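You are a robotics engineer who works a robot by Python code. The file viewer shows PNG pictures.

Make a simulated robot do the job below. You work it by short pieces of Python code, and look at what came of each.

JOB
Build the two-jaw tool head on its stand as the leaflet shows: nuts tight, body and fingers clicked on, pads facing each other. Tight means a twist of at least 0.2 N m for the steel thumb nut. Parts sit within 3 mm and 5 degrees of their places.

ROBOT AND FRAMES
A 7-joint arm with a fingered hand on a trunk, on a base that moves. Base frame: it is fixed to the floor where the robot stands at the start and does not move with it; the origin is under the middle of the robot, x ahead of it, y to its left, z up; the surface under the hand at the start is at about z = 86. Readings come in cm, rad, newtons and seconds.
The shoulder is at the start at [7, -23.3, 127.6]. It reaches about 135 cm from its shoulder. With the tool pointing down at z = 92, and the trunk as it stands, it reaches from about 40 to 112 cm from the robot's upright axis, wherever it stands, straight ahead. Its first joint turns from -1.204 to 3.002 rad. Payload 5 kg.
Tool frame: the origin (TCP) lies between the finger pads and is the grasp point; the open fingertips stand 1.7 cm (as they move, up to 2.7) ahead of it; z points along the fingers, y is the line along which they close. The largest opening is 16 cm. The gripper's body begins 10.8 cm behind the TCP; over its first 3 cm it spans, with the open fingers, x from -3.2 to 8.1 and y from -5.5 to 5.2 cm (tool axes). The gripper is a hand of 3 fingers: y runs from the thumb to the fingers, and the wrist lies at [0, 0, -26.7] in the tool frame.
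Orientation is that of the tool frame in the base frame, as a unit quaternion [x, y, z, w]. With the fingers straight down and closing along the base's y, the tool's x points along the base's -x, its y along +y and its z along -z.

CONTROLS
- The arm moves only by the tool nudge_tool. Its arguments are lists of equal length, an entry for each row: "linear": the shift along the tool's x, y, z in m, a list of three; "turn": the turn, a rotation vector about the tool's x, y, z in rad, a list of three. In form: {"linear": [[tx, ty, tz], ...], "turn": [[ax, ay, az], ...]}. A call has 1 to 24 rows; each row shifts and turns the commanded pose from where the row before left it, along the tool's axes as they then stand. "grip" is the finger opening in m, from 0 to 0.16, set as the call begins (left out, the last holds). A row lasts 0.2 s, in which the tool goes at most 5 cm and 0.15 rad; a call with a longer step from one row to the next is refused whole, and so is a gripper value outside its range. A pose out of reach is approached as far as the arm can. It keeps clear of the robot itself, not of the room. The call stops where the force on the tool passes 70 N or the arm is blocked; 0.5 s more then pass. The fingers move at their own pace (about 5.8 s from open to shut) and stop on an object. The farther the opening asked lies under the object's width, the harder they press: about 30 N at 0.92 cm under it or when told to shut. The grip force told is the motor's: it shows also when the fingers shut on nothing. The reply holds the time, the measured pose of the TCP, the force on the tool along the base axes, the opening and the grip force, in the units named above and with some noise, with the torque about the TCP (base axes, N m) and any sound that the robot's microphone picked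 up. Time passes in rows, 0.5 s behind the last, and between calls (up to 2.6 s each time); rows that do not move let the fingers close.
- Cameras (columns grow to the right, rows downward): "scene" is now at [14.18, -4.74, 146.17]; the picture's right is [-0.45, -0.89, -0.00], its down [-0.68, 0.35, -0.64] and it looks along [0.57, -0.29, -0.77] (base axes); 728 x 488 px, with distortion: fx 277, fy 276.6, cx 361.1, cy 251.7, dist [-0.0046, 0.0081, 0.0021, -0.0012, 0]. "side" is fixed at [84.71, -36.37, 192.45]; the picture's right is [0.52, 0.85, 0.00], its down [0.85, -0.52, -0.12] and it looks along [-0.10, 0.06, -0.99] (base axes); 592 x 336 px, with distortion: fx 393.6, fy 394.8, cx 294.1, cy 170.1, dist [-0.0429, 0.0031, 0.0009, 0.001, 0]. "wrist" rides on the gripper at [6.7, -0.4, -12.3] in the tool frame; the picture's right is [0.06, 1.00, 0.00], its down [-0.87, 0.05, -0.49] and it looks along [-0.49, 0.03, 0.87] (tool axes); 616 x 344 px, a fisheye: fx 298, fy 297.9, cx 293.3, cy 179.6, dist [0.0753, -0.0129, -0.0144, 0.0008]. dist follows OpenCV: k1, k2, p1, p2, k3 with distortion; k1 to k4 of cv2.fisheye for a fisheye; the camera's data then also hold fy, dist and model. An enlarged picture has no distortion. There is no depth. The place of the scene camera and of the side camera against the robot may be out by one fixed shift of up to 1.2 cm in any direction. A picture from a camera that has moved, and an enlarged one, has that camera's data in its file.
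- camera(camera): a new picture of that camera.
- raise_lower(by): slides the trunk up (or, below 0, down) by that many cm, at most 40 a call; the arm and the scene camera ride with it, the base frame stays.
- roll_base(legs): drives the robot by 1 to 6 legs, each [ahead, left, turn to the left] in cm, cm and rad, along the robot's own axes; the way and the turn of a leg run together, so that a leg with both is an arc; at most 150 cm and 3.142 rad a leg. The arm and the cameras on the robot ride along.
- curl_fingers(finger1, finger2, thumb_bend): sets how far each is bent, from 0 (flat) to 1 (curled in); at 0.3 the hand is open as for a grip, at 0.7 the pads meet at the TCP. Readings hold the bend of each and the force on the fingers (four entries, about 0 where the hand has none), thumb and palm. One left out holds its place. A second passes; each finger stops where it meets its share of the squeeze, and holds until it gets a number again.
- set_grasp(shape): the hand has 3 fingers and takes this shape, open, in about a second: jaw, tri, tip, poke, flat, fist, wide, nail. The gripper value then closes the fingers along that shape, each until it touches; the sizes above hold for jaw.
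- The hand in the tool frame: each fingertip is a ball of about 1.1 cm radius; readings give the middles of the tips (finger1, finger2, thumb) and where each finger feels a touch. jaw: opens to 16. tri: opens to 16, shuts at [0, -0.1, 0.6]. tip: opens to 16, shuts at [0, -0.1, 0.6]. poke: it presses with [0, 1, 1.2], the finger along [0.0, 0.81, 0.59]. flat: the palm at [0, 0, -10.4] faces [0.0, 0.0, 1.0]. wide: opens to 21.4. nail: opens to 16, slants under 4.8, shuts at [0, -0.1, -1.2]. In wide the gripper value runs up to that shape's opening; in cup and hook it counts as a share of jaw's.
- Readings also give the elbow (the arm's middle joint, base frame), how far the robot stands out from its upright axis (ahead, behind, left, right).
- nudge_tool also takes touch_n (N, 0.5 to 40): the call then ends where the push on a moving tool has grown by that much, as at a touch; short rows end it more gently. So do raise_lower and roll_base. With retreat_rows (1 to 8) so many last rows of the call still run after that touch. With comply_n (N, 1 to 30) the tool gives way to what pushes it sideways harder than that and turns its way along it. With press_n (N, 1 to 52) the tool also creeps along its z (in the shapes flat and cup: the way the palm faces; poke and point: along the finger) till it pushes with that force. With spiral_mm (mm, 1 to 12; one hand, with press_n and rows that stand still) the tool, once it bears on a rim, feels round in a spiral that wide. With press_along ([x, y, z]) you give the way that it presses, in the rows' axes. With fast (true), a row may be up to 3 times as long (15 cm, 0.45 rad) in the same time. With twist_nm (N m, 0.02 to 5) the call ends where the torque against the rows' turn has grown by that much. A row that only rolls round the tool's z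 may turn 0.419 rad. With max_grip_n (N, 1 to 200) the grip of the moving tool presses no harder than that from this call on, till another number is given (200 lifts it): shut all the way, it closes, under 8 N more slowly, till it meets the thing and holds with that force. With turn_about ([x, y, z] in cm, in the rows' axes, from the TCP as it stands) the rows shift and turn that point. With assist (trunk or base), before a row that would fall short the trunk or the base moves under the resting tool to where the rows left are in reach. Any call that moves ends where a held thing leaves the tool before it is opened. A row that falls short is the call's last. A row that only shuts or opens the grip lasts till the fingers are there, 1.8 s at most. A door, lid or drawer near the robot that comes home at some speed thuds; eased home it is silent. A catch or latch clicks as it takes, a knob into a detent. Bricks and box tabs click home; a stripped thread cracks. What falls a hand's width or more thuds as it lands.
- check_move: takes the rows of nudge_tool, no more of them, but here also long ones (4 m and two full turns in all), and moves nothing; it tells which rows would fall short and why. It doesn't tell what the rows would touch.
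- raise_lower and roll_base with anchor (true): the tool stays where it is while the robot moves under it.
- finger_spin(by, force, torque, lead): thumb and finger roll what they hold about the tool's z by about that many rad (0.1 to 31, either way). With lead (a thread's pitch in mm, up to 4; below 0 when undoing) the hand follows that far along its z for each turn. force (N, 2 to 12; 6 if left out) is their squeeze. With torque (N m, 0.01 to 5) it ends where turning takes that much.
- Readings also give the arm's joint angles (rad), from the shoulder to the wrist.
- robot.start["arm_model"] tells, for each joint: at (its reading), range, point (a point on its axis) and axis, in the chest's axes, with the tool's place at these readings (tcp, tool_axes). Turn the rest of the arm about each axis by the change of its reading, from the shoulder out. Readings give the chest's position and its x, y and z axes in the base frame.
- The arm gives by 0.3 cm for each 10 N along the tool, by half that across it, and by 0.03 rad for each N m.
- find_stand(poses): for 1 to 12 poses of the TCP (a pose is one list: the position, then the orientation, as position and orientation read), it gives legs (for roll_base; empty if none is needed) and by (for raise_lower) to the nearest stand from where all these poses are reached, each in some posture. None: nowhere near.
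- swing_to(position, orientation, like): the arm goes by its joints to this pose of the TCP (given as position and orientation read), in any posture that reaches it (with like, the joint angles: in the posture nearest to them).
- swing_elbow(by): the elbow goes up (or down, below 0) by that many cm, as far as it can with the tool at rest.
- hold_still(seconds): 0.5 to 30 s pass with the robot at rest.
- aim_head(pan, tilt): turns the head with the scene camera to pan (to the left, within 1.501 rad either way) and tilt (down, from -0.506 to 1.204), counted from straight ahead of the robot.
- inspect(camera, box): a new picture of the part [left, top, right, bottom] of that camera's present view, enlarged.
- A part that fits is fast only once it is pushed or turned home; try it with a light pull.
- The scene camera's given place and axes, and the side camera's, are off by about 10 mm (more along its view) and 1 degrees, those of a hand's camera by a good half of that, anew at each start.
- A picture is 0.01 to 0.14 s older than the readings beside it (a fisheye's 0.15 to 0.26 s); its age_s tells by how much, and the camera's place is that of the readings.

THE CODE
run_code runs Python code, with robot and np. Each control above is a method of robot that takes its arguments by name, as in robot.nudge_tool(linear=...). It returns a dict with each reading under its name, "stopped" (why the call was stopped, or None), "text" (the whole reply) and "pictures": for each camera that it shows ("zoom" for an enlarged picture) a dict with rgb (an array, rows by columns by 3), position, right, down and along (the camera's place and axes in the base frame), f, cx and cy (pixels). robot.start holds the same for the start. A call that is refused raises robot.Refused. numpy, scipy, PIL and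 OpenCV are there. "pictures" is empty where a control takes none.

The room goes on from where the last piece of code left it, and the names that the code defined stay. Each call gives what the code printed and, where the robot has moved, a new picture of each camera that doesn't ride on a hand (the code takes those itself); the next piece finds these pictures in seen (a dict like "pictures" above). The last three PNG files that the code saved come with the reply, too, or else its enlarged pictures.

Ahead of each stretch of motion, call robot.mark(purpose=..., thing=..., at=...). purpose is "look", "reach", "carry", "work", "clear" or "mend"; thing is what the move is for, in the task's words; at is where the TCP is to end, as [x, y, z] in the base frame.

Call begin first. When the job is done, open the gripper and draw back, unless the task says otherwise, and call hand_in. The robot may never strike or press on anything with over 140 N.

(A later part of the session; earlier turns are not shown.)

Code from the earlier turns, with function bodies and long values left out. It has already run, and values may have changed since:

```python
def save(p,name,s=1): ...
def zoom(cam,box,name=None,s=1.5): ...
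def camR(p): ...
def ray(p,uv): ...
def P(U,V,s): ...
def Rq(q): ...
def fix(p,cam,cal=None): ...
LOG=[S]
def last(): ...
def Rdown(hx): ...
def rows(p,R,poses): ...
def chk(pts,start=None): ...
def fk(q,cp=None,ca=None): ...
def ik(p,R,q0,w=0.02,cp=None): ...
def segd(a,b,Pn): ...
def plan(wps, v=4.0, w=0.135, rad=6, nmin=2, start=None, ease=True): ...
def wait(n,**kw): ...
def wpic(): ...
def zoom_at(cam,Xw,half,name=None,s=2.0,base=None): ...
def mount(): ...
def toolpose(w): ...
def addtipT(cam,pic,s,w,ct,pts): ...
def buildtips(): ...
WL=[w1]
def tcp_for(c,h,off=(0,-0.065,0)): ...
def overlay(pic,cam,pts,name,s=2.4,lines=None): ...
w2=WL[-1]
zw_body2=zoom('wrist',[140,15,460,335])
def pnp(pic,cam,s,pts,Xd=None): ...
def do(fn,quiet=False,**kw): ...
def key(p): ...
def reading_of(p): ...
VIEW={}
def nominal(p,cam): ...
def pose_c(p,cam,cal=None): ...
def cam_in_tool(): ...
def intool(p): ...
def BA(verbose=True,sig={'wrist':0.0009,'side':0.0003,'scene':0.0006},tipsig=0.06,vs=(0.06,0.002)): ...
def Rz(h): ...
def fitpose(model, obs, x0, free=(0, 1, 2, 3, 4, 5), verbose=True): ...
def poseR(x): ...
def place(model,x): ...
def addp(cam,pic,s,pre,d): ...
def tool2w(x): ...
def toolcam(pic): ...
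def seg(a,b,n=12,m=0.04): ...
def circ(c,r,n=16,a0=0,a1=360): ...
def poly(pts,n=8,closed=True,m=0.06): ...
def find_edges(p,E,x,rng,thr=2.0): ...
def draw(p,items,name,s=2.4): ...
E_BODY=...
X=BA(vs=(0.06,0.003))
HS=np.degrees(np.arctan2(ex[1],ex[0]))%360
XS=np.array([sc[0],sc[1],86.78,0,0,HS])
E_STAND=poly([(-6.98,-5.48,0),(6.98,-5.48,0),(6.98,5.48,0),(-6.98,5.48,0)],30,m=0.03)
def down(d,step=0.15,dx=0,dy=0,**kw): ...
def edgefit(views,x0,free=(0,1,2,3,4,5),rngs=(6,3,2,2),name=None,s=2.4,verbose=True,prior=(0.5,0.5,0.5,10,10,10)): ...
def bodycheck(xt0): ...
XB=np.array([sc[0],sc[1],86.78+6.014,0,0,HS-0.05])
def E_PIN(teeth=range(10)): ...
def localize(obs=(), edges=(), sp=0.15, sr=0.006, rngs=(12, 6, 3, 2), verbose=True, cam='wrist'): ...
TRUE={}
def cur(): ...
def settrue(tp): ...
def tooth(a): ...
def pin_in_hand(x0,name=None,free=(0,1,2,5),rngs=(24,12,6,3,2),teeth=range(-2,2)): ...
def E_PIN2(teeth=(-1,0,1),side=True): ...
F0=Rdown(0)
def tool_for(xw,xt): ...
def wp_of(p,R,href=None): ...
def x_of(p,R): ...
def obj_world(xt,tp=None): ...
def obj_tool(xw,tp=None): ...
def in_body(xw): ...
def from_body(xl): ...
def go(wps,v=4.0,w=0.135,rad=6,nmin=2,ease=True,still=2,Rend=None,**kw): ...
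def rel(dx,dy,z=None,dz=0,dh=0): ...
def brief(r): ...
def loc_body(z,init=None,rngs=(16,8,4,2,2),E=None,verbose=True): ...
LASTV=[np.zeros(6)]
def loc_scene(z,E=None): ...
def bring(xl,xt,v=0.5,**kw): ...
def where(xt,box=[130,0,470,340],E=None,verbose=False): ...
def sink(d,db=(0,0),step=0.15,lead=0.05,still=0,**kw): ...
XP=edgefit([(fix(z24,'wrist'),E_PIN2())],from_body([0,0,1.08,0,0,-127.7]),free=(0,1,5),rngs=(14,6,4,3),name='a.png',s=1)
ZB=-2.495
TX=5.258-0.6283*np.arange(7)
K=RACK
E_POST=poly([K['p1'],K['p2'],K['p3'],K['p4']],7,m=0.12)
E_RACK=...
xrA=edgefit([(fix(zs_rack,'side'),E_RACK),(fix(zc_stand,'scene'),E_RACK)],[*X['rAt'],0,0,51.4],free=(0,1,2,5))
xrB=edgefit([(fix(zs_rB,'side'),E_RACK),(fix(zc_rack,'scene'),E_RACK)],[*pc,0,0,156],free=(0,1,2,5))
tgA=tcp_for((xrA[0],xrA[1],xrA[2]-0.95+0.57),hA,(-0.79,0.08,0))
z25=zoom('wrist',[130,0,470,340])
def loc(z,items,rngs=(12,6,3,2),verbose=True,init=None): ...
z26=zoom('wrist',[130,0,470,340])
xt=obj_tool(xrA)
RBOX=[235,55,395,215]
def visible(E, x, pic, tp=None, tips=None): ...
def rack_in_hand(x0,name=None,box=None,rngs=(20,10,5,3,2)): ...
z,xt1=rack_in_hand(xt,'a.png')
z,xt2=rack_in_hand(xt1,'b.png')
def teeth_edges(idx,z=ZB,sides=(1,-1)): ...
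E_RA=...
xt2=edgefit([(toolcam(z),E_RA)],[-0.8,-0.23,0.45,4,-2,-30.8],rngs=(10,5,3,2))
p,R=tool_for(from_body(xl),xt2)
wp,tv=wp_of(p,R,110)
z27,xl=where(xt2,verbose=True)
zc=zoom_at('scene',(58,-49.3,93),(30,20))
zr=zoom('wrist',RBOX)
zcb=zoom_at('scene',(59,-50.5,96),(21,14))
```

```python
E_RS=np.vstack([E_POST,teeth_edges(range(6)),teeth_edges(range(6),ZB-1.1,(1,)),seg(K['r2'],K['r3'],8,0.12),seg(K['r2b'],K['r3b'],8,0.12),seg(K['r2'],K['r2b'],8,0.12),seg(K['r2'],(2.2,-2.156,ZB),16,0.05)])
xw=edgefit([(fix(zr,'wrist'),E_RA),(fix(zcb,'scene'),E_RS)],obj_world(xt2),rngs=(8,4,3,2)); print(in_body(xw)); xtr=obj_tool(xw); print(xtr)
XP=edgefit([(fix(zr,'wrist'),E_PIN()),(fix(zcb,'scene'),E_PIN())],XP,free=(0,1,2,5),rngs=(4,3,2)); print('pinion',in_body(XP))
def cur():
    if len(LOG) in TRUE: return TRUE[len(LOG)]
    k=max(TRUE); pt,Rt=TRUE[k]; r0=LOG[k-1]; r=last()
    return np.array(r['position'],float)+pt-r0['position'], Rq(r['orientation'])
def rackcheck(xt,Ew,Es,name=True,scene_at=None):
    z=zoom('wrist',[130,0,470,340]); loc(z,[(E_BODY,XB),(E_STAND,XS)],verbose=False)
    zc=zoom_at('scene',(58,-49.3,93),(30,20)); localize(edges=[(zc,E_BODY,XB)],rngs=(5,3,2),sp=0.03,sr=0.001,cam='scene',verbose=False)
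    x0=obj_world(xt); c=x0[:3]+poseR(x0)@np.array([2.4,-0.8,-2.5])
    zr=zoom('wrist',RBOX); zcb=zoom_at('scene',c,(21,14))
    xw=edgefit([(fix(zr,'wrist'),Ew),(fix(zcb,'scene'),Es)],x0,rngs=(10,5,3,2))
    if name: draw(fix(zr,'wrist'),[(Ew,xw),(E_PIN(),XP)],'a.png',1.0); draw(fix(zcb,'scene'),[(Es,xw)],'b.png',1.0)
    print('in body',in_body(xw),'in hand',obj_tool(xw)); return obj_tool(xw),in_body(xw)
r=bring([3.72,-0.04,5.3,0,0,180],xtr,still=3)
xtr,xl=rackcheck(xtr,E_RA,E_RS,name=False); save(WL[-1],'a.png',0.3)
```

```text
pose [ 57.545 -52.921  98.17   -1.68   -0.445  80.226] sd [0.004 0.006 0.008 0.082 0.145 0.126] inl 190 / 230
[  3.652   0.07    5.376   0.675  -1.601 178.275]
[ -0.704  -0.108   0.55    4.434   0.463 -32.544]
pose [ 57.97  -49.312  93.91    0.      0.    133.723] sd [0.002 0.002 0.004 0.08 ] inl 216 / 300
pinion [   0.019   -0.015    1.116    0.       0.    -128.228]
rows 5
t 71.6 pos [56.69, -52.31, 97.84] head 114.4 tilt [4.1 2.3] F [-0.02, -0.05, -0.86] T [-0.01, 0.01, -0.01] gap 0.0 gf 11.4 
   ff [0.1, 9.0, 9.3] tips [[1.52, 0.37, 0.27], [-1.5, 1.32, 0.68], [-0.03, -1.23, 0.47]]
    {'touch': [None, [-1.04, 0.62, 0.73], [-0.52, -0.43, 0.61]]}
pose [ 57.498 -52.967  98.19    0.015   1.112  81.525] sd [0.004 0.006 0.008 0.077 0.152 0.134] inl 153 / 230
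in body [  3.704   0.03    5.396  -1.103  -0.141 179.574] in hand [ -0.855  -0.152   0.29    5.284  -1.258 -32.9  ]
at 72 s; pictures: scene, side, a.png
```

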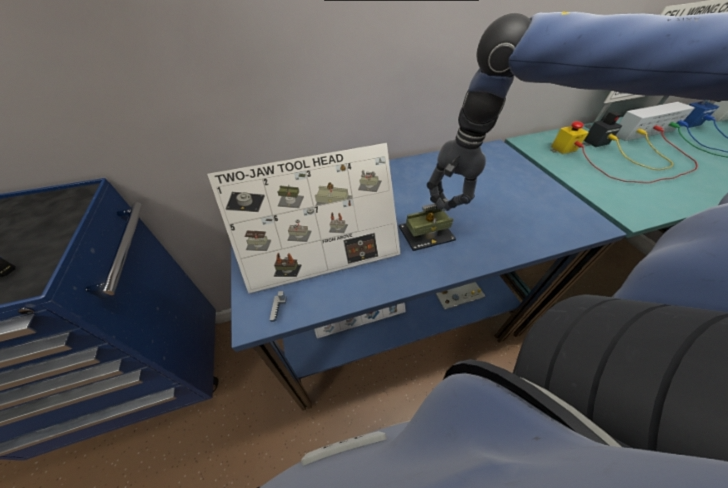

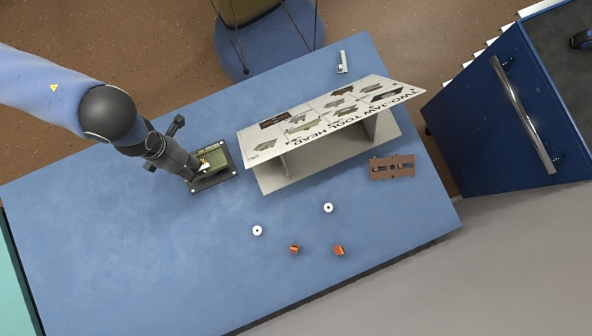

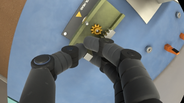

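```python
def not_behind_body(E,x,pic):
    Xl=(E[:,:3]@poseR(x).T+np.array(x[:3])-XB[:3])@poseR(XB); o=(np.array(pic['position'])-XB[:3])@poseR(XB); ok=np.ones(len(E),bool)
    for zz in np.linspace(-3.3,0.5,8):
        q=Xl+(o-Xl)*((zz-Xl[:,2])/(o[2]-Xl[:,2]))[:,None]; ok&=~((abs(q[:,0])<6.25)&(abs(q[:,1])<3.1))
    return E[ok]
def stand_edges(pic):
    # only the edges that are silhouettes from this camera (side faces hidden)
    o=(np.array(pic['position'])-XS[:3])@poseR(XS); E=E_STAND; ok=np.ones(len(E),bool)
    for ax,lim in((0,6.98),(1,5.48)):
        for s in(1,-1):
            if s*o[ax]>lim+0.5: ok&=~(s*E[:,ax]>lim-0.01)
    return E[ok]
def loc_at(z,items=None,verbose=True,name=None,init=None,rngs=(12,6,3,2)):
    VIEW[key(z)]=(LASTV[0] if init is None else np.array(init,float)).copy(); f=fix(z,'wrist'); t,Rc=cam_in_tool(); Rt=camR(f)@Rc.T; tp=(f['position']-Rt@t,Rt)
    items=items or [(E_BODY,XB),(not_behind_body(stand_edges(f),XS,f),XS)]
    items=[(visible(E,x,f,tp),x) for E,x in items]; items=[i for i in items if len(i[0])]
    tp=loc(z,items,verbose=verbose,init=init,rngs=rngs)
    if name: draw(fix(z,'wrist'),items,name,1.4)
    return tp
z=zoom('wrist',[140,0,440,240]); loc_at(z,name='a.png')
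x0=obj_world(xtr); c=x0[:3]+poseR(x0)@np.array([2.4,-0.8,-2.5])
zr=zoom('wrist',RBOX); zcb=zoom_at('scene',c,(21,14))
xw=edgefit([(fix(zr,'wrist'),E_RA),(fix(zcb,'scene'),E_RS)],x0,rngs=(10,5,3,2),name=['b.png','c.png'],s=1.1); print(in_body(xw),obj_tool(xw))
```

```text
view [ 0.367 -0.129 -0.219] [ 0.284 -0.046  0.023] sd [0.017 0.02  0.011 0.054 0.048 0.036] inl 155 / 162
true tcp [ 57.069 -52.376  97.598] head 114.47 tilt [4.106 2.573]
pose [ 57.464 -53.002  98.14    0.135  -0.234  82.26 ] sd [0.004 0.006 0.008 0.08  0.128 0.109] inl 187 / 230
[   3.743    0.001    5.346    0.213    0.166 -179.691] [ -0.727  -0.146   0.541   4.539   0.618 -32.186]
at 72 s; pictures: a.png, b.png, c.png
```

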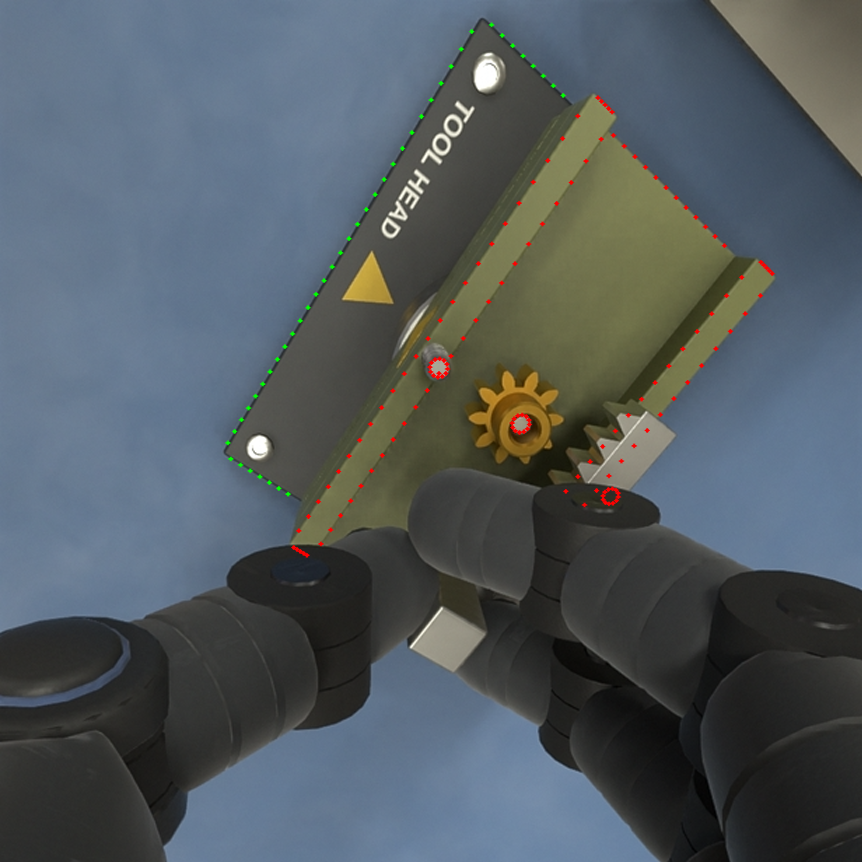

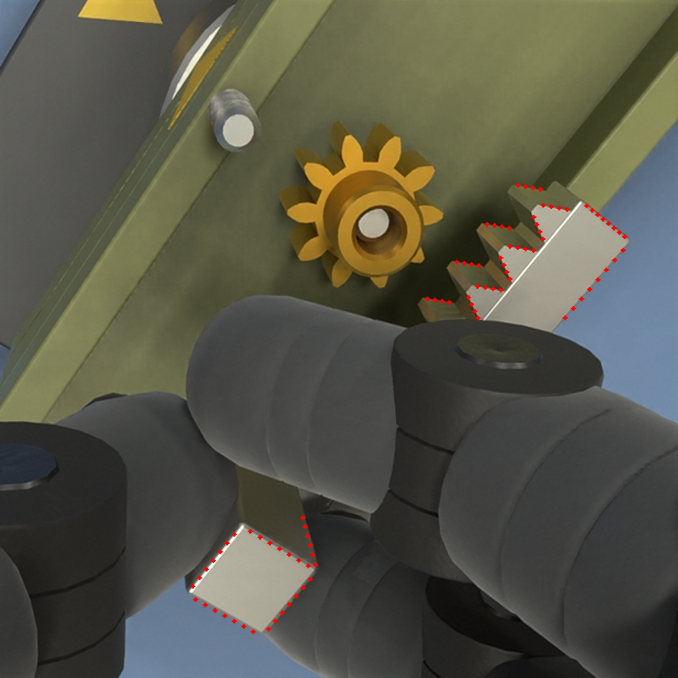

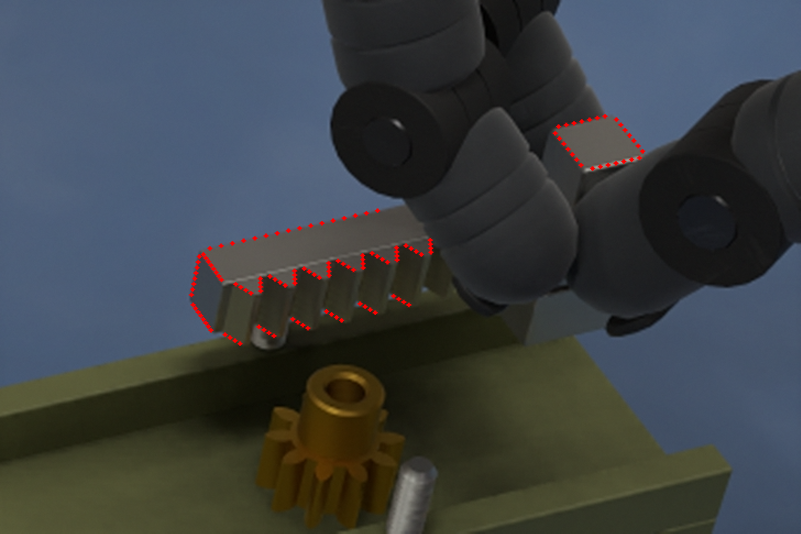

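```python
xtr=obj_tool(xw)
def rackcheck(xt,Ew,Es,name=True,box=[140,0,440,260]):
    z=zoom('wrist',box); loc_at(z,verbose=False); loc_at(z,verbose=True,rngs=(8,4,2,2))
    zc=zoom_at('scene',(58,-49.3,93),(30,20)); localize(edges=[(zc,E_BODY,XB)],rngs=(5,3,2),sp=0.03,sr=0.001,cam='scene',verbose=False)
    x0=obj_world(xt); c=x0[:3]+poseR(x0)@np.array([2.4,-0.8,-2.5])
    zr=zoom('wrist',RBOX); zcb=zoom_at('scene',c,(21,14))
    xw=edgefit([(fix(zr,'wrist'),Ew),(fix(zcb,'scene'),Es)],x0,rngs=(10,5,3,2))
    if name: draw(fix(zr,'wrist'),[(Ew,xw),(E_PIN(),XP)],'a.png',1.0); draw(fix(zcb,'scene'),[(Es,xw)],'b.png',1.0)
    print('in body',in_body(xw),'in hand',obj_tool(xw)); return obj_tool(xw),in_body(xw)
r=sink(1.5,(-0.01,0.0),step=0.25,still=3,touch_n=3)
xtr2,xl=rackcheck(xtr,E_RA,E_RS)
```

```text
t 73.8 pos [56.62, -52.3, 96.1] head 114.4 tilt [4.1 2.3] F [0.31, 0.03, -1.05] T [-0.01, 0.0, 0.04] gap 0.0 gf 10.3 
   ff [0.0, 9.0, 9.2] tips [[1.52, 0.37, 0.27], [-1.5, 1.32, 0.68], [-0.03, -1.23, 0.47]]
    {'touch': [None, [-1.13, 0.71, 0.68], [-0.49, -0.44, 0.59]]}
view [ 0.395 -0.135  0.077] [ 0.268 -0.047 -0.001] sd [0.015 0.019 0.009 0.055 0.046 0.036] inl 147 / 151
true tcp [ 57.025 -52.377  96.155] head 114.45 tilt [4.108 2.554]
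pose [ 57.475 -53.053  96.557   0.487  -0.984  82.952] sd [0.004 0.007 0.009 0.087 0.171 0.15 ] inl 193 / 230
in body [   3.791    0.019    3.763    0.906    0.62  -178.999] in hand [ -0.796  -0.164   0.399   3.705   0.591 -31.466]
at 74 s; pictures: scene, side, a.png, b.png
```

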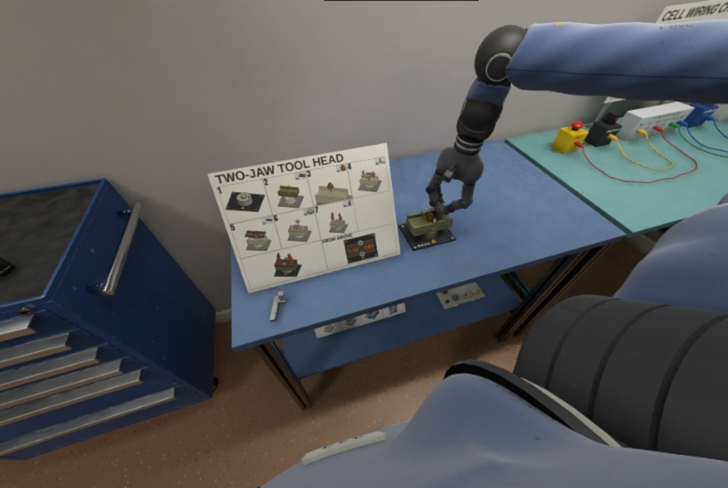

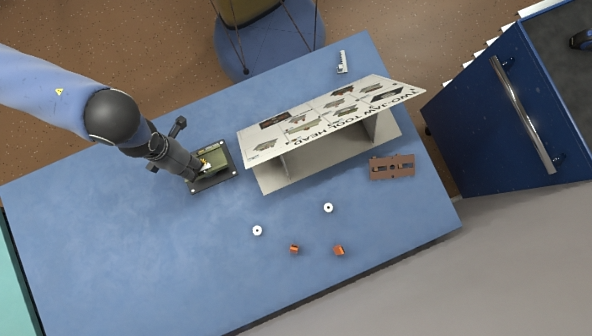

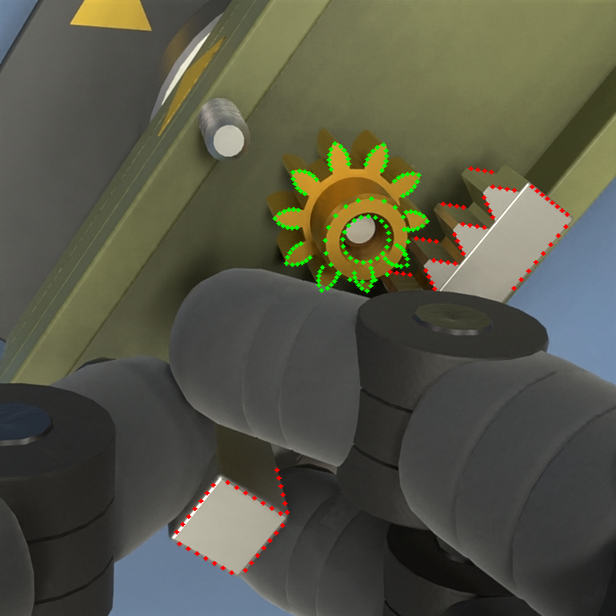

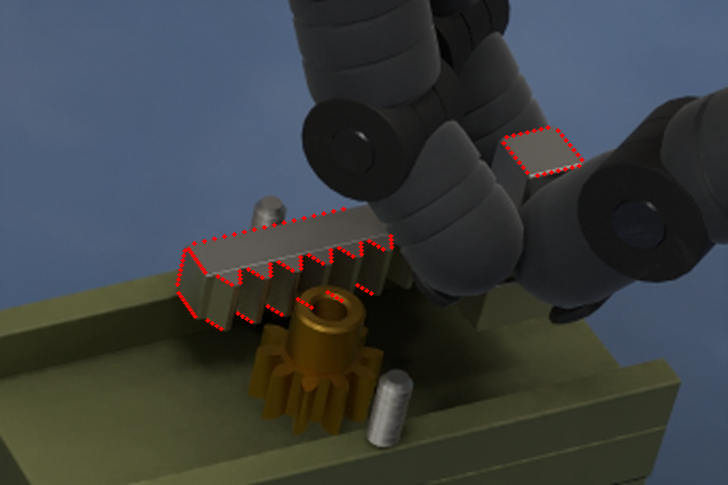

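```python
xtr=np.array([-0.74,-0.14,0.50,4.2,0.56,-32.07]); print(in_body(obj_world(xtr)))
r=sink(0.7,(0,0.0),step=0.12,still=3,touch_n=2.5)
E_RS2=np.vstack([E_POST,teeth_edges((0,1,5)),teeth_edges((0,),ZB-1.1,(1,)),seg(K['r2'],K['r3'],8,0.12),seg(K['r2b'],K['r3b'],8,0.12),seg(K['r2'],K['r2b'],8,0.12),seg(K['r2'],(2.2,-2.156,ZB),16,0.05)])
xtr2,xl=rackcheck(xtr,E_RA,E_RS2)
```

```text
[   3.762   -0.038    3.863    0.472    0.38  -179.599]
t 75.6 pos [56.73, -52.33, 95.74] head 114.5 tilt [4.1 2.4] F [-0.2, -0.9, -0.3] T [0.0, -0.02, 0.04] gap 0.0 gf 11.0 STOP stopped in row 6: the force on the tool changed by as much as was asked; the commanded pose now lies on the row's line, as far along as the tool got
   ff [0.0, 9.3, 9.9] tips [[1.51, 0.38, 0.29], [-1.5, 1.32, 0.68], [-0.03, -1.23, 0.47]]
    {'touch': [None, [-1.11, 0.59, 0.73], [-0.52, -0.36, 0.56]]}
view [ 0.356 -0.115  0.04 ] [ 0.159  0.001 -0.017] sd [0.015 0.019 0.009 0.056 0.045 0.036] inl 145 / 150
true tcp [ 57.084 -52.411  95.765] head 114.44 tilt [4.122 2.541]
pose [ 57.35  -53.029  96.313  -0.562  -3.678  82.676] sd [0.005 0.005 0.007 0.081 0.142 0.115] inl 147 / 186
in body [   3.786   -0.108    3.519    3.721   -0.041 -179.276] in hand [ -0.667  -0.033   0.555   1.69    2.642 -31.632]
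at 76 s; pictures: scene, side, a.png, b.png
```

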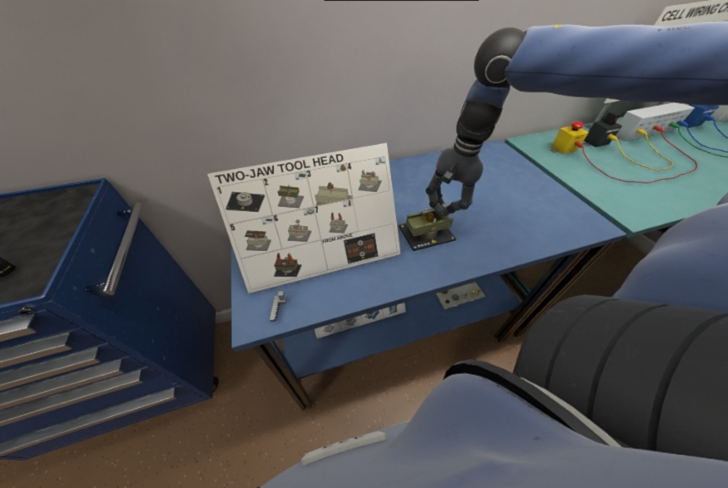

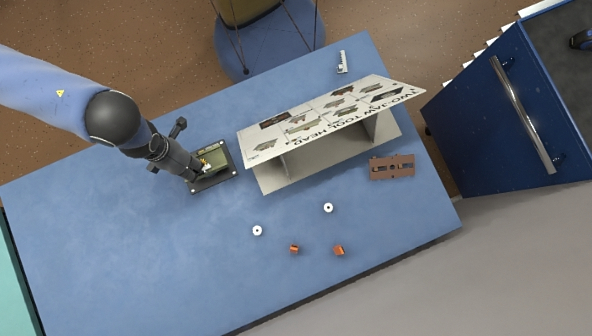

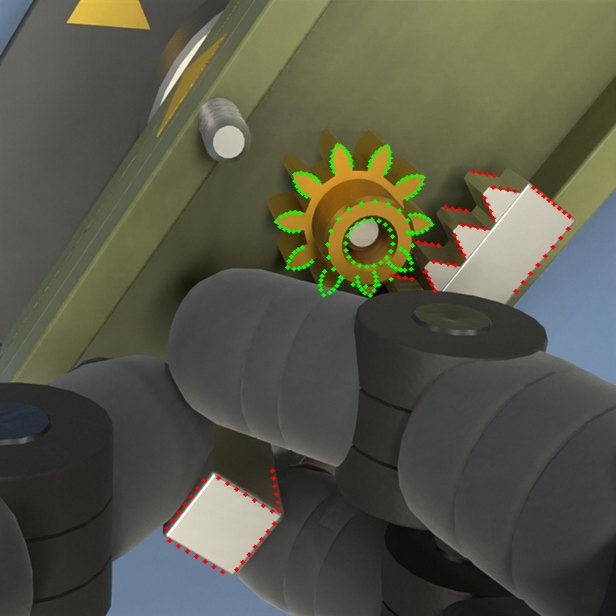

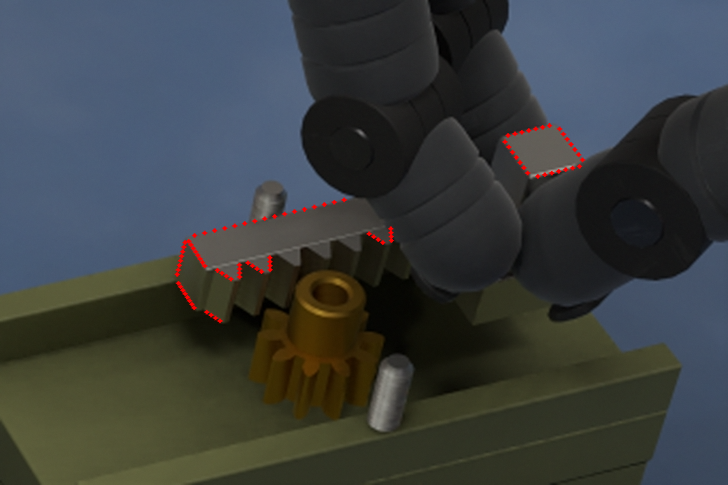

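```python
def shift(db,dz=0,dh=0,n=2,still=3,**kw):
    p,R=cur(); w=Rz(HS)@np.array([db[0],db[1],dz]); L=[(R.T@w/100/n).tolist()]*n+[[0,0,0]]*still; T=[(R.T@np.array([0,0,np.radians(dh)])/n).tolist()]*n+[[0,0,0]]*still
    return do('nudge_tool',linear=L,turn=T,**kw)
r=shift((-0.05,-0.16),0,-0.5)
xtr2,xl=rackcheck(xtr,E_RA,E_RS2)
```

```text
t 76.6 pos [56.78, -52.26, 95.73] head 113.9 tilt [4.1 2.4] F [0.39, 0.14, -0.59] T [-0.01, -0.02, 0.01] gap 0.0 gf 10.9 
   ff [0.0, 9.4, 9.6] tips [[1.51, 0.38, 0.29], [-1.5, 1.32, 0.68], [-0.03, -1.23, 0.47]]
    {'touch': [None, [-1.03, 0.55, 0.74], [-0.51, -0.37, 0.49]]}
view [ 0.176 -0.072  0.041] [0.179 0.01  0.009] sd [0.015 0.018 0.009 0.054 0.045 0.036] inl 146 / 149
true tcp [ 56.955 -52.292  95.754] head 113.95 tilt [4.121 2.543]
pose [ 57.299 -53.     96.133  -0.565  -2.765  82.249] sd [0.005 0.006 0.009 0.094 0.149 0.126] inl 118 / 186
in body [   3.764   -0.163    3.339    2.817   -0.173 -179.702] in hand [ -0.782  -0.059   0.384   2.504   2.292 -31.595]
at 77 s; pictures: scene, side, a.png, b.png
```

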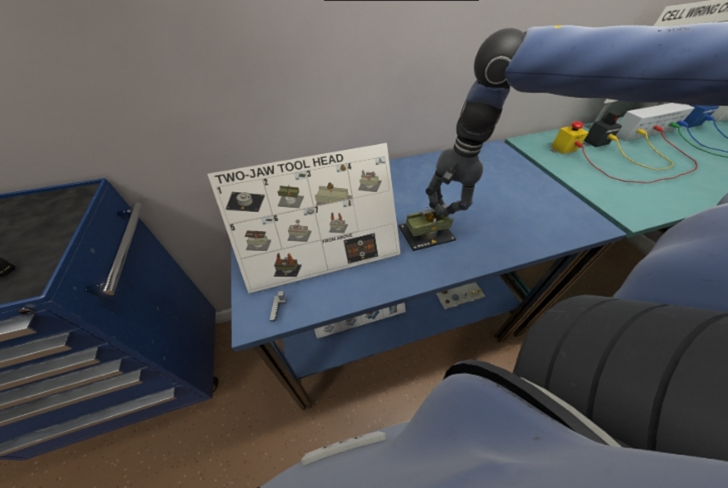

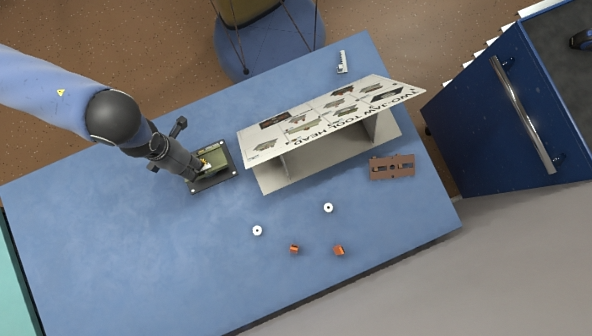

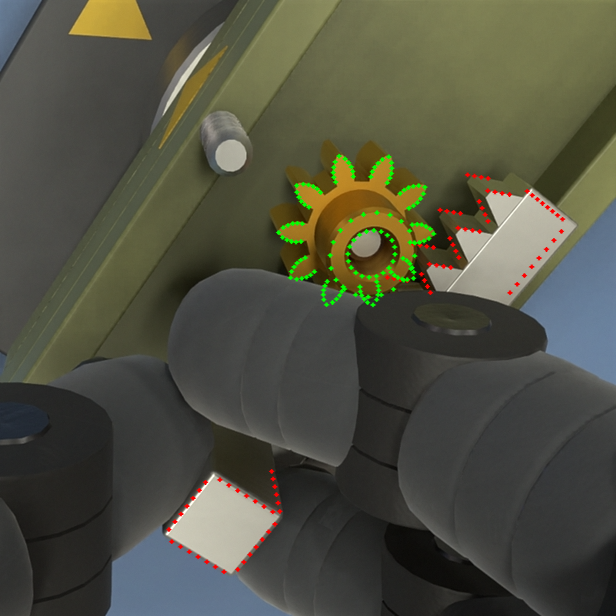

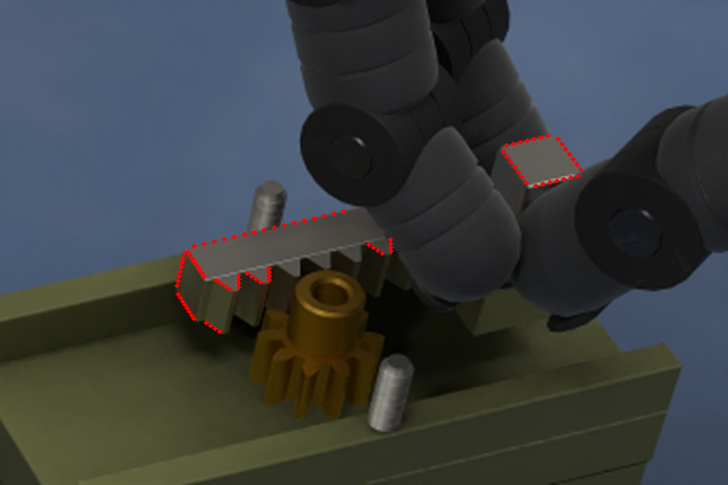

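```python
r=sink(1.15,(0,0.0),step=0.12,still=3,touch_n=3)
E_RA2=np.vstack([E_POST,teeth_edges((0,1,2)),seg(K['r2'],K['r3'],8,0.12),seg(K['r2'],(4.3,-2.156,ZB),8,0.1)])
xtr2,xl=rackcheck(np.array([-0.70,-0.04,0.52,1.9,2.6,-32.3]),E_RA2,E_RS2)
```

```text
t 79.6 pos [56.57, -52.33, 94.78] head 113.9 tilt [4.1 2.4] F [0.0, -0.1, -0.4] T [0.01, 0.06, 0.03] gap 0.0 gf 11.1 STOP stopped in row 12: the force on the tool changed by as much as was asked; the commanded pose now lies on the row's line, as far along as the tool got
   ff [0.1, 10.1, 9.9] tips [[1.51, 0.38, 0.29], [-1.5, 1.32, 0.68], [-0.03, -1.23, 0.47]]
    {'touch': [None, [-1.08, 0.55, 0.72], [-0.52, -0.4, 0.49]]}
view [ 0.359 -0.033  0.011] [0.193 0.076 0.001] sd [0.013 0.016 0.008 0.051 0.044 0.037] inl 143 / 146
true tcp [ 56.913 -52.321  94.767] head 113.94 tilt [4.055 2.556]
pose [ 57.218 -52.962  95.294  -0.184  -2.254  81.436] sd [0.004 0.005 0.008 0.098 0.161 0.113] inl 125 / 164
in body [  3.738  -0.248   2.5     2.258   0.134 179.485] in hand [ -0.703  -0.063   0.532   2.762   1.776 -32.423]
at 80 s; pictures: scene, side, a.png, b.png
```

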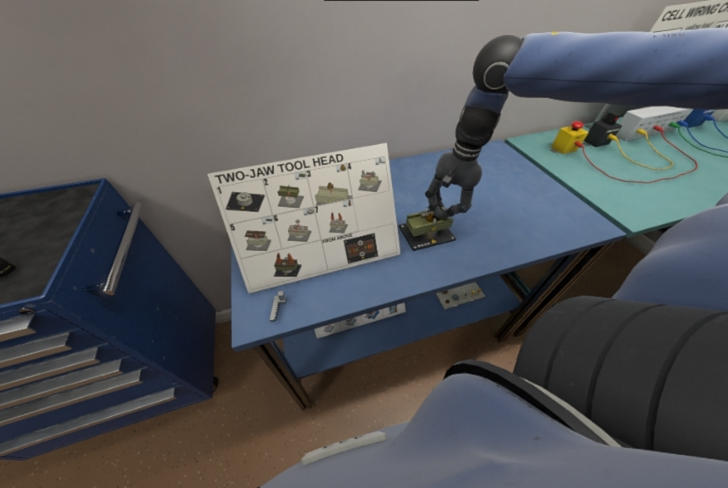

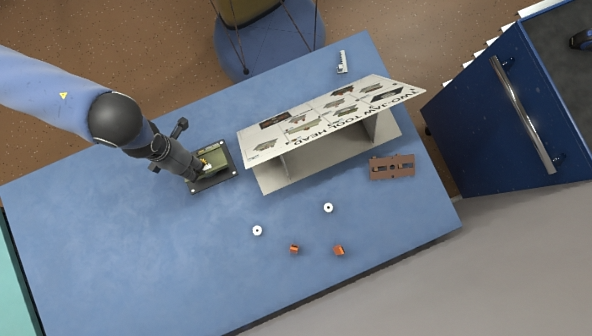

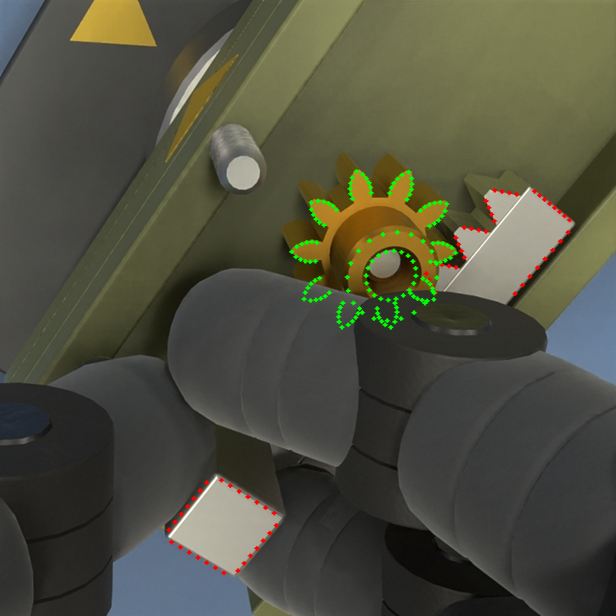

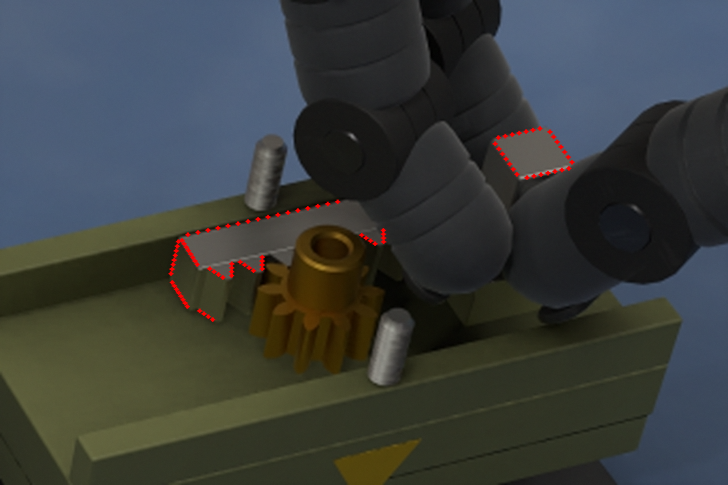

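```python
r=bring([3.72,0.03,2.47,0,0,180],xtr2,still=3)
xtr3,xl=rackcheck(xtr2,E_RA2,E_RS2)
```

```text
rows 5
t 80.6 pos [56.8, -52.28, 94.89] head 114.2 tilt [1.9 2.6] F [-0.2, 0.36, -0.42] T [0.0, 0.03, 0.01] gap 0.0 gf 10.7 
   ff [0.0, 9.2, 10.2] tips [[1.51, 0.38, 0.29], [-1.5, 1.32, 0.68], [-0.03, -1.23, 0.47]]
    {'touch': [None, [-1.17, 0.57, 0.7], [-0.54, -0.4, 0.45]]}
view [ 0.346 -0.052 -0.092] [ 0.168  0.021 -0.021] sd [0.013 0.016 0.008 0.051 0.043 0.035] inl 144 / 148
true tcp [ 57.14  -52.296  94.781] head 114.20 tilt [1.915 2.736]
pose [ 57.459 -52.931  95.288   0.15   -0.041  81.961] sd [0.004 0.005 0.008 0.099 0.165 0.11 ] inl 131 / 164
in body [   3.673   -0.013    2.494    0.02     0.154 -179.99 ] in hand [ -0.695  -0.058   0.526   2.77    1.594 -32.195]
at 81 s; pictures: scene, side, a.png, b.png
```

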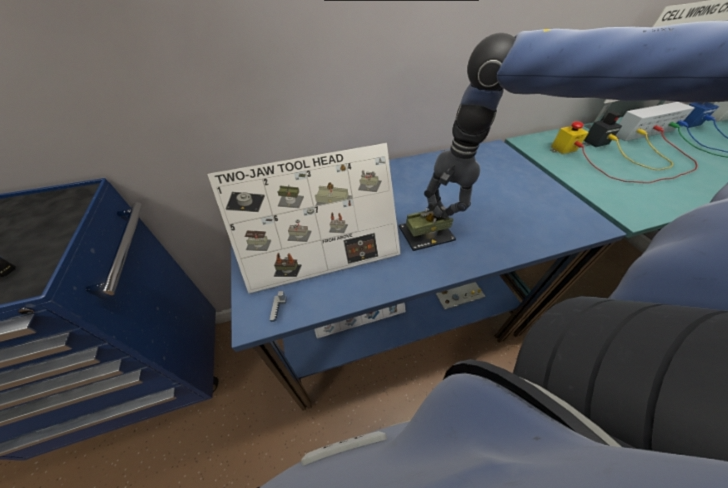

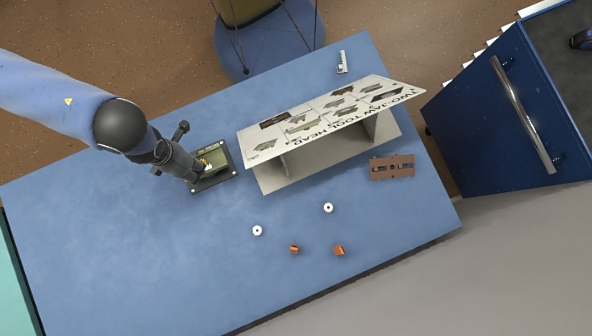

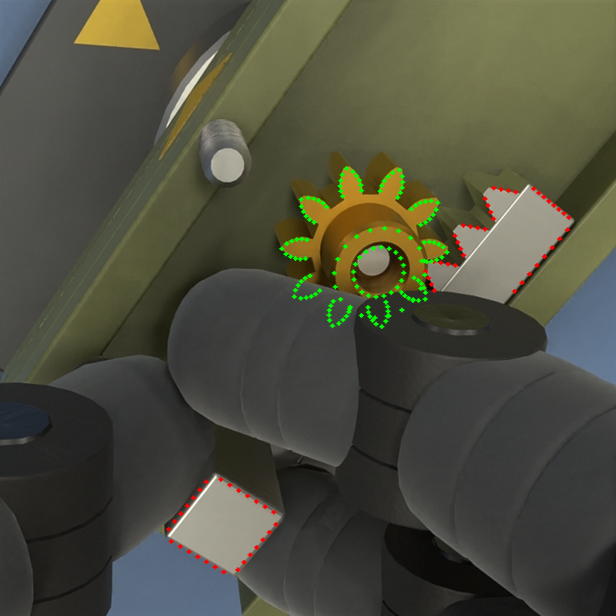

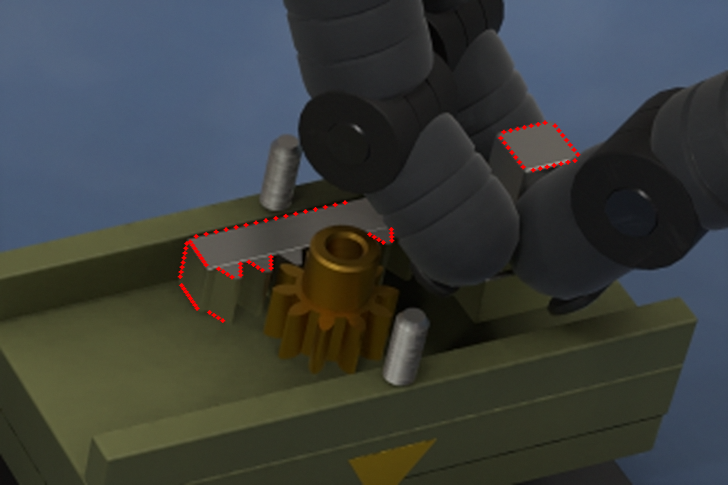

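```python
robot.mark(purpose='clear',thing='rack',at=[56.8,-52.3,98.5])
r=do('curl_fingers',finger2=0.66)
r=do('curl_fingers',thumb_bend=0.66)
xtr4,xl=rackcheck(xtr3,E_RA2,E_RS2)
```

```text
t 81.9 pos [56.77, -52.31, 94.88] head 114.1 tilt [2.  2.7] F [-2.16, 0.83, 0.08] T [0.02, 0.05, -0.02] gap 0.72 gf 0.7 
   ff [0.1, 0.0, 2.3] tips [[1.51, 0.38, 0.29], [-1.52, 1.65, 0.66], [-0.02, -1.29, 0.48]]
    {'touch': [None, None, [-0.52, -0.48, 0.55]]}
t 82.9 pos [56.92, -52.29, 94.84] head 114.4 tilt [1.9 2.5] F [-0.34, 0.13, 0.28] T [0.0, 0.0, -0.04] gap 1.35 gf 0.1 
   ff [0.1, 0.1, 0.0] tips [[1.49, 0.41, 0.28], [-1.48, 1.87, 0.6], [0.0, -2.1, 0.56]]
view [ 0.247 -0.064 -0.103] [ 0.263 -0.111 -0.187] sd [0.012 0.016 0.007 0.051 0.041 0.034] inl 149 / 154
true tcp [ 57.174 -52.308  94.719] head 114.19 tilt [1.989 2.731]
pose [ 57.495 -52.967  95.278   0.289   0.377  82.248] sd [0.004 0.008 0.011 0.129 0.154 0.126] inl 131 / 164
in body [   3.704    0.027    2.484   -0.414    0.233 -179.703] in hand [ -0.716  -0.053   0.579   3.16    1.261 -31.913]
at 83 s; pictures: scene, side, a.png, b.png
```

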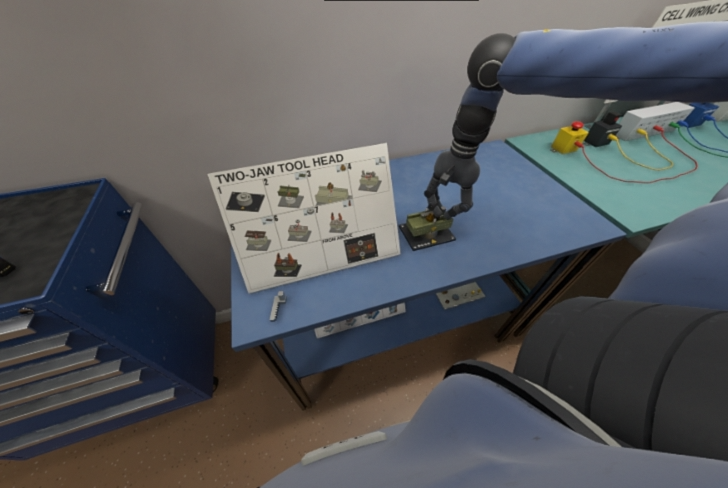

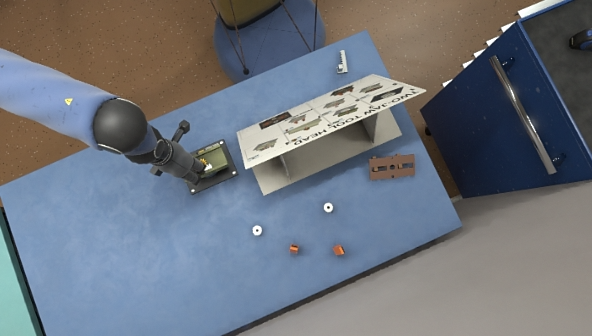

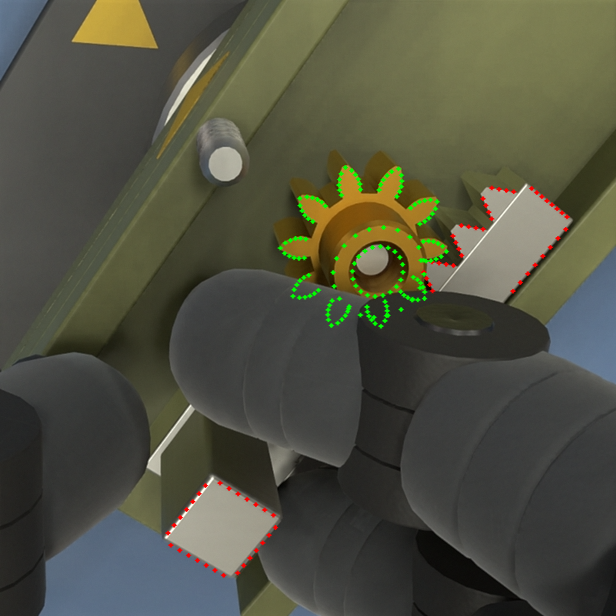

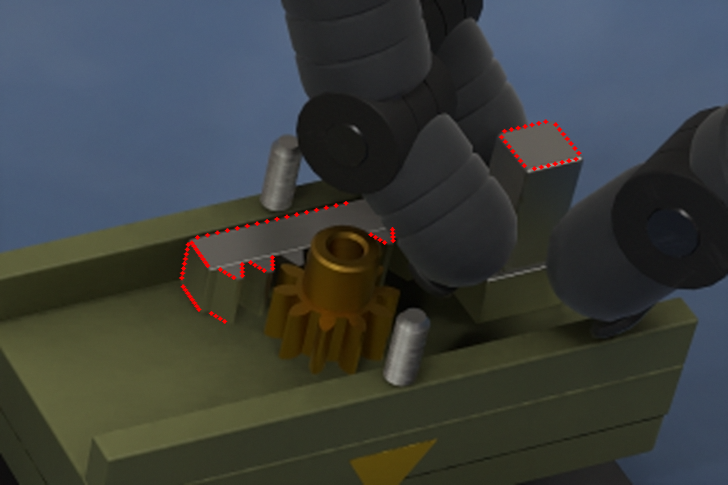

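```python
XRA=from_body([3.70,0.015,2.48,0,0,180])
def onx(p,uv,x):
    d=ray(p,uv)[0]; o=p['position']; return o+d*(x-o[0])/d[0]
print('f1 joints',onx(intool(z26),P(527,320,1.2),2.85),onx(intool(z26),P(660,403,1.2),2.95),'thumb',onx(intool(z26),P(207,366,1.2),1.4),onx(intool(z26),P(15,457,1.2),1.6))
print('gap7',onx(intool(zw_body2),P(1305,617,2.4),2.85),onx(intool(w2),P(1228,465,2.4),2.95),'thumb',onx(intool(zw_body2),P(180,696,2.4),1.4),onx(intool(w2),P(180,500,2.4),1.6))
def hand_spheres(tips):
    out=[]
    for t,sg in zip(np.array(tips,float),(1,1,-1)):
        base=np.array([t[0],sg*3.6,-11.]); j2=np.array([t[0],sg*4.6+0.36*t[1],-4.5]); j1=t+[0,sg*1.2,-1.8]
        for a,b,rad in((t,j1,1.2),(j1,j2,1.6),(j2,base,1.7)):
            for s in np.linspace(0,1,5): out.append([*(a+s*(b-a)),rad])
    for y in(-2.5,0,2.5): out.append([0,y,-14,3.6])
    out.append([7.2,-0.4,-13.8,1.9]); out.append([5,-0.4,-13.5,1])
    for z in(-19,-23,-27): out.append([0,0,z,4.0])
    return np.array(out)
lTR=X['lTR'];lTL=X['lTL'];lBR=X['lBR']
LEAF=np.array([lBR+(lTR-lBR)*a+(lTL-lTR)*b for a in np.linspace(0,1.01,61) for b in np.linspace(0,1,85)])
from scipy.spatial import cKDTree
LT=cKDTree(LEAF)
def clear_leaf(Q,gap=2,R=None):
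    y=gap/2+1.1; Sp=hand_spheres([[1.5,y,.6],[-1.5,y,.6],[0,-y,.5]]); m=[]
    for q in np.atleast_2d(Q):
        c=Sp[:,:3]@(Rdown(q[3]) if R is None else R).T+q[:3]; m.append((LT.query(c)[0]-Sp[:,3]).min())
    return np.array(m).round(1)
hBk=xrB[5]-28; tgB=tcp_for((xrB[0],xrB[1],xrB[2]-1.0+0.6),hBk,(0.77,0.05,0)); print(tgB,clear_leaf(np.array(tgB)))
c=rel(0,0)
wps=[(c[0],c[1],99.2,c[3]),(51,-40,99.2,118),(52.5,-7,97,hBk),(tgB[0],tgB[1],92.3,hBk)]
Q=plan(wps,v=4,rad=3); print(len(Q),clear_leaf(Q)); print(Q[:4]); chk(wps+[tgB]);
```

```text
f1 joints [ 2.85   3.563 -1.998] [ 2.95   4.538 -5.57 ] thumb [ 1.4   -3.27  -2.154] [ 1.6   -5.279 -5.96 ]
gap7 [ 2.85   5.665 -2.111] [ 2.95   6.445 -5.978] thumb [ 1.4   -5.245 -2.303] [ 1.6   -6.942 -6.03 ]
(np.float64(54.236973537761465), np.float64(-4.2128593513379675), np.float64(89.23070999990148), np.float64(127.96495991556245)) [1.]
17 [8.4 7.9 5.5 4.1 4.1 4.4 4.7 4.9 5.  5.2 5.4 5.6 5.8 5.8 4.5 3.2 2.5]
[[ 57.174 -52.308  95.977 114.178]
 [ 56.961 -51.883  98.381 114.288]
 [ 55.363 -48.698  99.2   115.277]
 [ 53.671 -45.325  99.2   116.333]]
every row is in reach
fingertips at the last pose, as now bent (base frame): [[53.1, -2.8, 88.8], [56.1, -4.3, 88.5], [52.1, -5.5, 88.6]]
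at 83 s; pictures: scene, side
```

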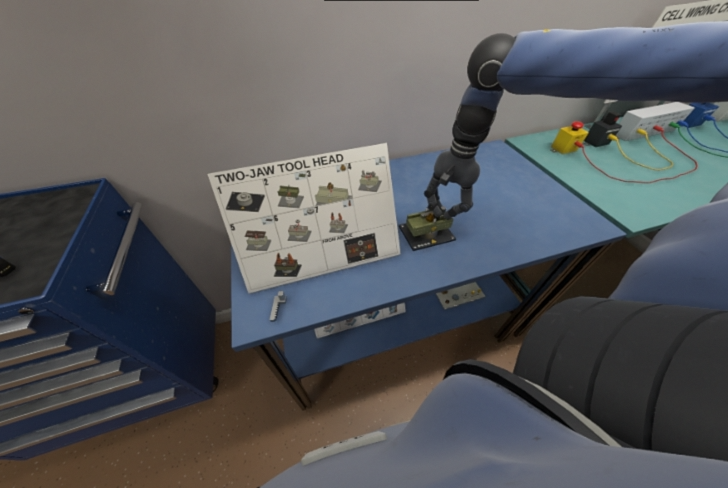

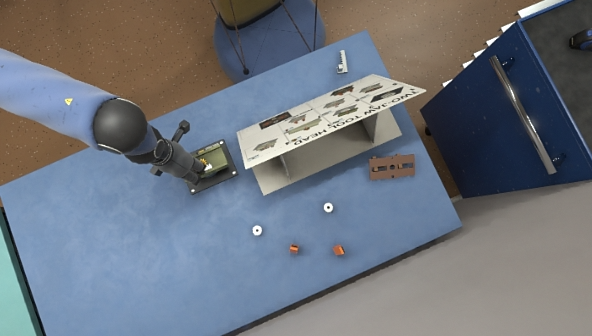

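```python
def hand_spheres(tips):
    out=[]
    for t,sg in zip(np.array(tips,float),(1,1,-1)):
        base=np.array([t[0],sg*3.6,-11.]); j2=np.array([t[0],sg*3.85+0.66*t[1],-5.9]); j1=np.array([t[0],sg*1.6+0.8*t[1],-2.1])
        for a,b,rad in((t,j1,1.2),(j1,j2,1.55),(j2,base,1.7)):
            for s in np.linspace(0,1,5): out.append([*(a+s*(b-a)),rad])
    for y in(-2.5,0,2.5): out.append([0,y,-14,3.6])
    out.append([7.2,-0.4,-13.8,1.9]); out.append([5,-0.4,-13.5,1])
    for z in(-19,-23,-27): out.append([0,0,z,4.0])
    return np.array(out)
r=go([rel(0,0,97.5)],v=1.4,still=0,Rend='keep')
robot.mark(purpose='reach',thing='rack',at=[54.2,-4.2,89.2])
c=rel(0,0)
r=go([(c[0]-1,c[1]+2,99,c[3]),(51,-40,99.2,118),(52.5,-7,97,hBk),(tgB[0],tgB[1],92.3,hBk)],v=4,rad=4,grip=0.019)
z30=zoom('wrist',[170,0,470,300]); draw(fix(z30,'wrist'),[(E_RACK,xrB)],'a.png',1.0)
zs30=zoom('side',[180,145,230,181]); f=fix(zs30,'side')
xb_=edgefit([(f,E_BODY)],XB,free=(0,1,5),rngs=(4,2)); xr_=edgefit([(f,E_RACK)],XRA,free=(0,1,5),rngs=(4,2)); xp_=edgefit([(f,E_PIN())],XP,free=(0,1,5),rngs=(4,2))
print(in_body(xb_),in_body(xr_),in_body(xp_)); save(zs30,'b.png',1.5)
```

```text
rows 5
t 84.1 pos [56.92, -52.22, 97.64] head 114.4 tilt [1.9 2.5] F [0.2, 0.8, 0.7] T [-0.01, 0.04, -0.04] gap 1.35 gf 0.1 
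   ff [0.1, 0.0, 0.1] tips [[1.49, 0.41, 0.28], [-1.48, 1.87, 0.6], [0.0, -2.1, 0.56]]
rows 18
t 87.8 pos [53.76, -4.41, 92.41] head 128.2 tilt [0. 0.] F [0.33, -0.04, 0.05] T [-0.05, 0.04, 0.0] gap 1.95 gf 0.0 
   ff [0.0, 0.1, 0.1] tips [[1.51, 1.97, 0.61], [-1.54, 1.95, 0.57], [-0.02, -2.17, 0.57]]
pose [ 57.972 -49.296  92.794   0.      0.    261.961] sd [0.002 0.003 0.034] inl 129 / 164
pose [ 57.474 -52.953  95.274   0.      0.     82.351] sd [0.004 0.002 0.066] inl 138 / 157
pose [ 57.952 -49.285  93.91    0.      0.    134.388] sd [0.003 0.003 0.14 ] inl 132 / 150
[ 0.002 -0.015  0.     0.     0.     0.009] [   3.693    0.004    2.48     0.       0.    -179.6  ] [  -0.006   -0.036    1.116    0.       0.    -127.563]
at 88 s; pictures: scene, side, a.png, b.png
```

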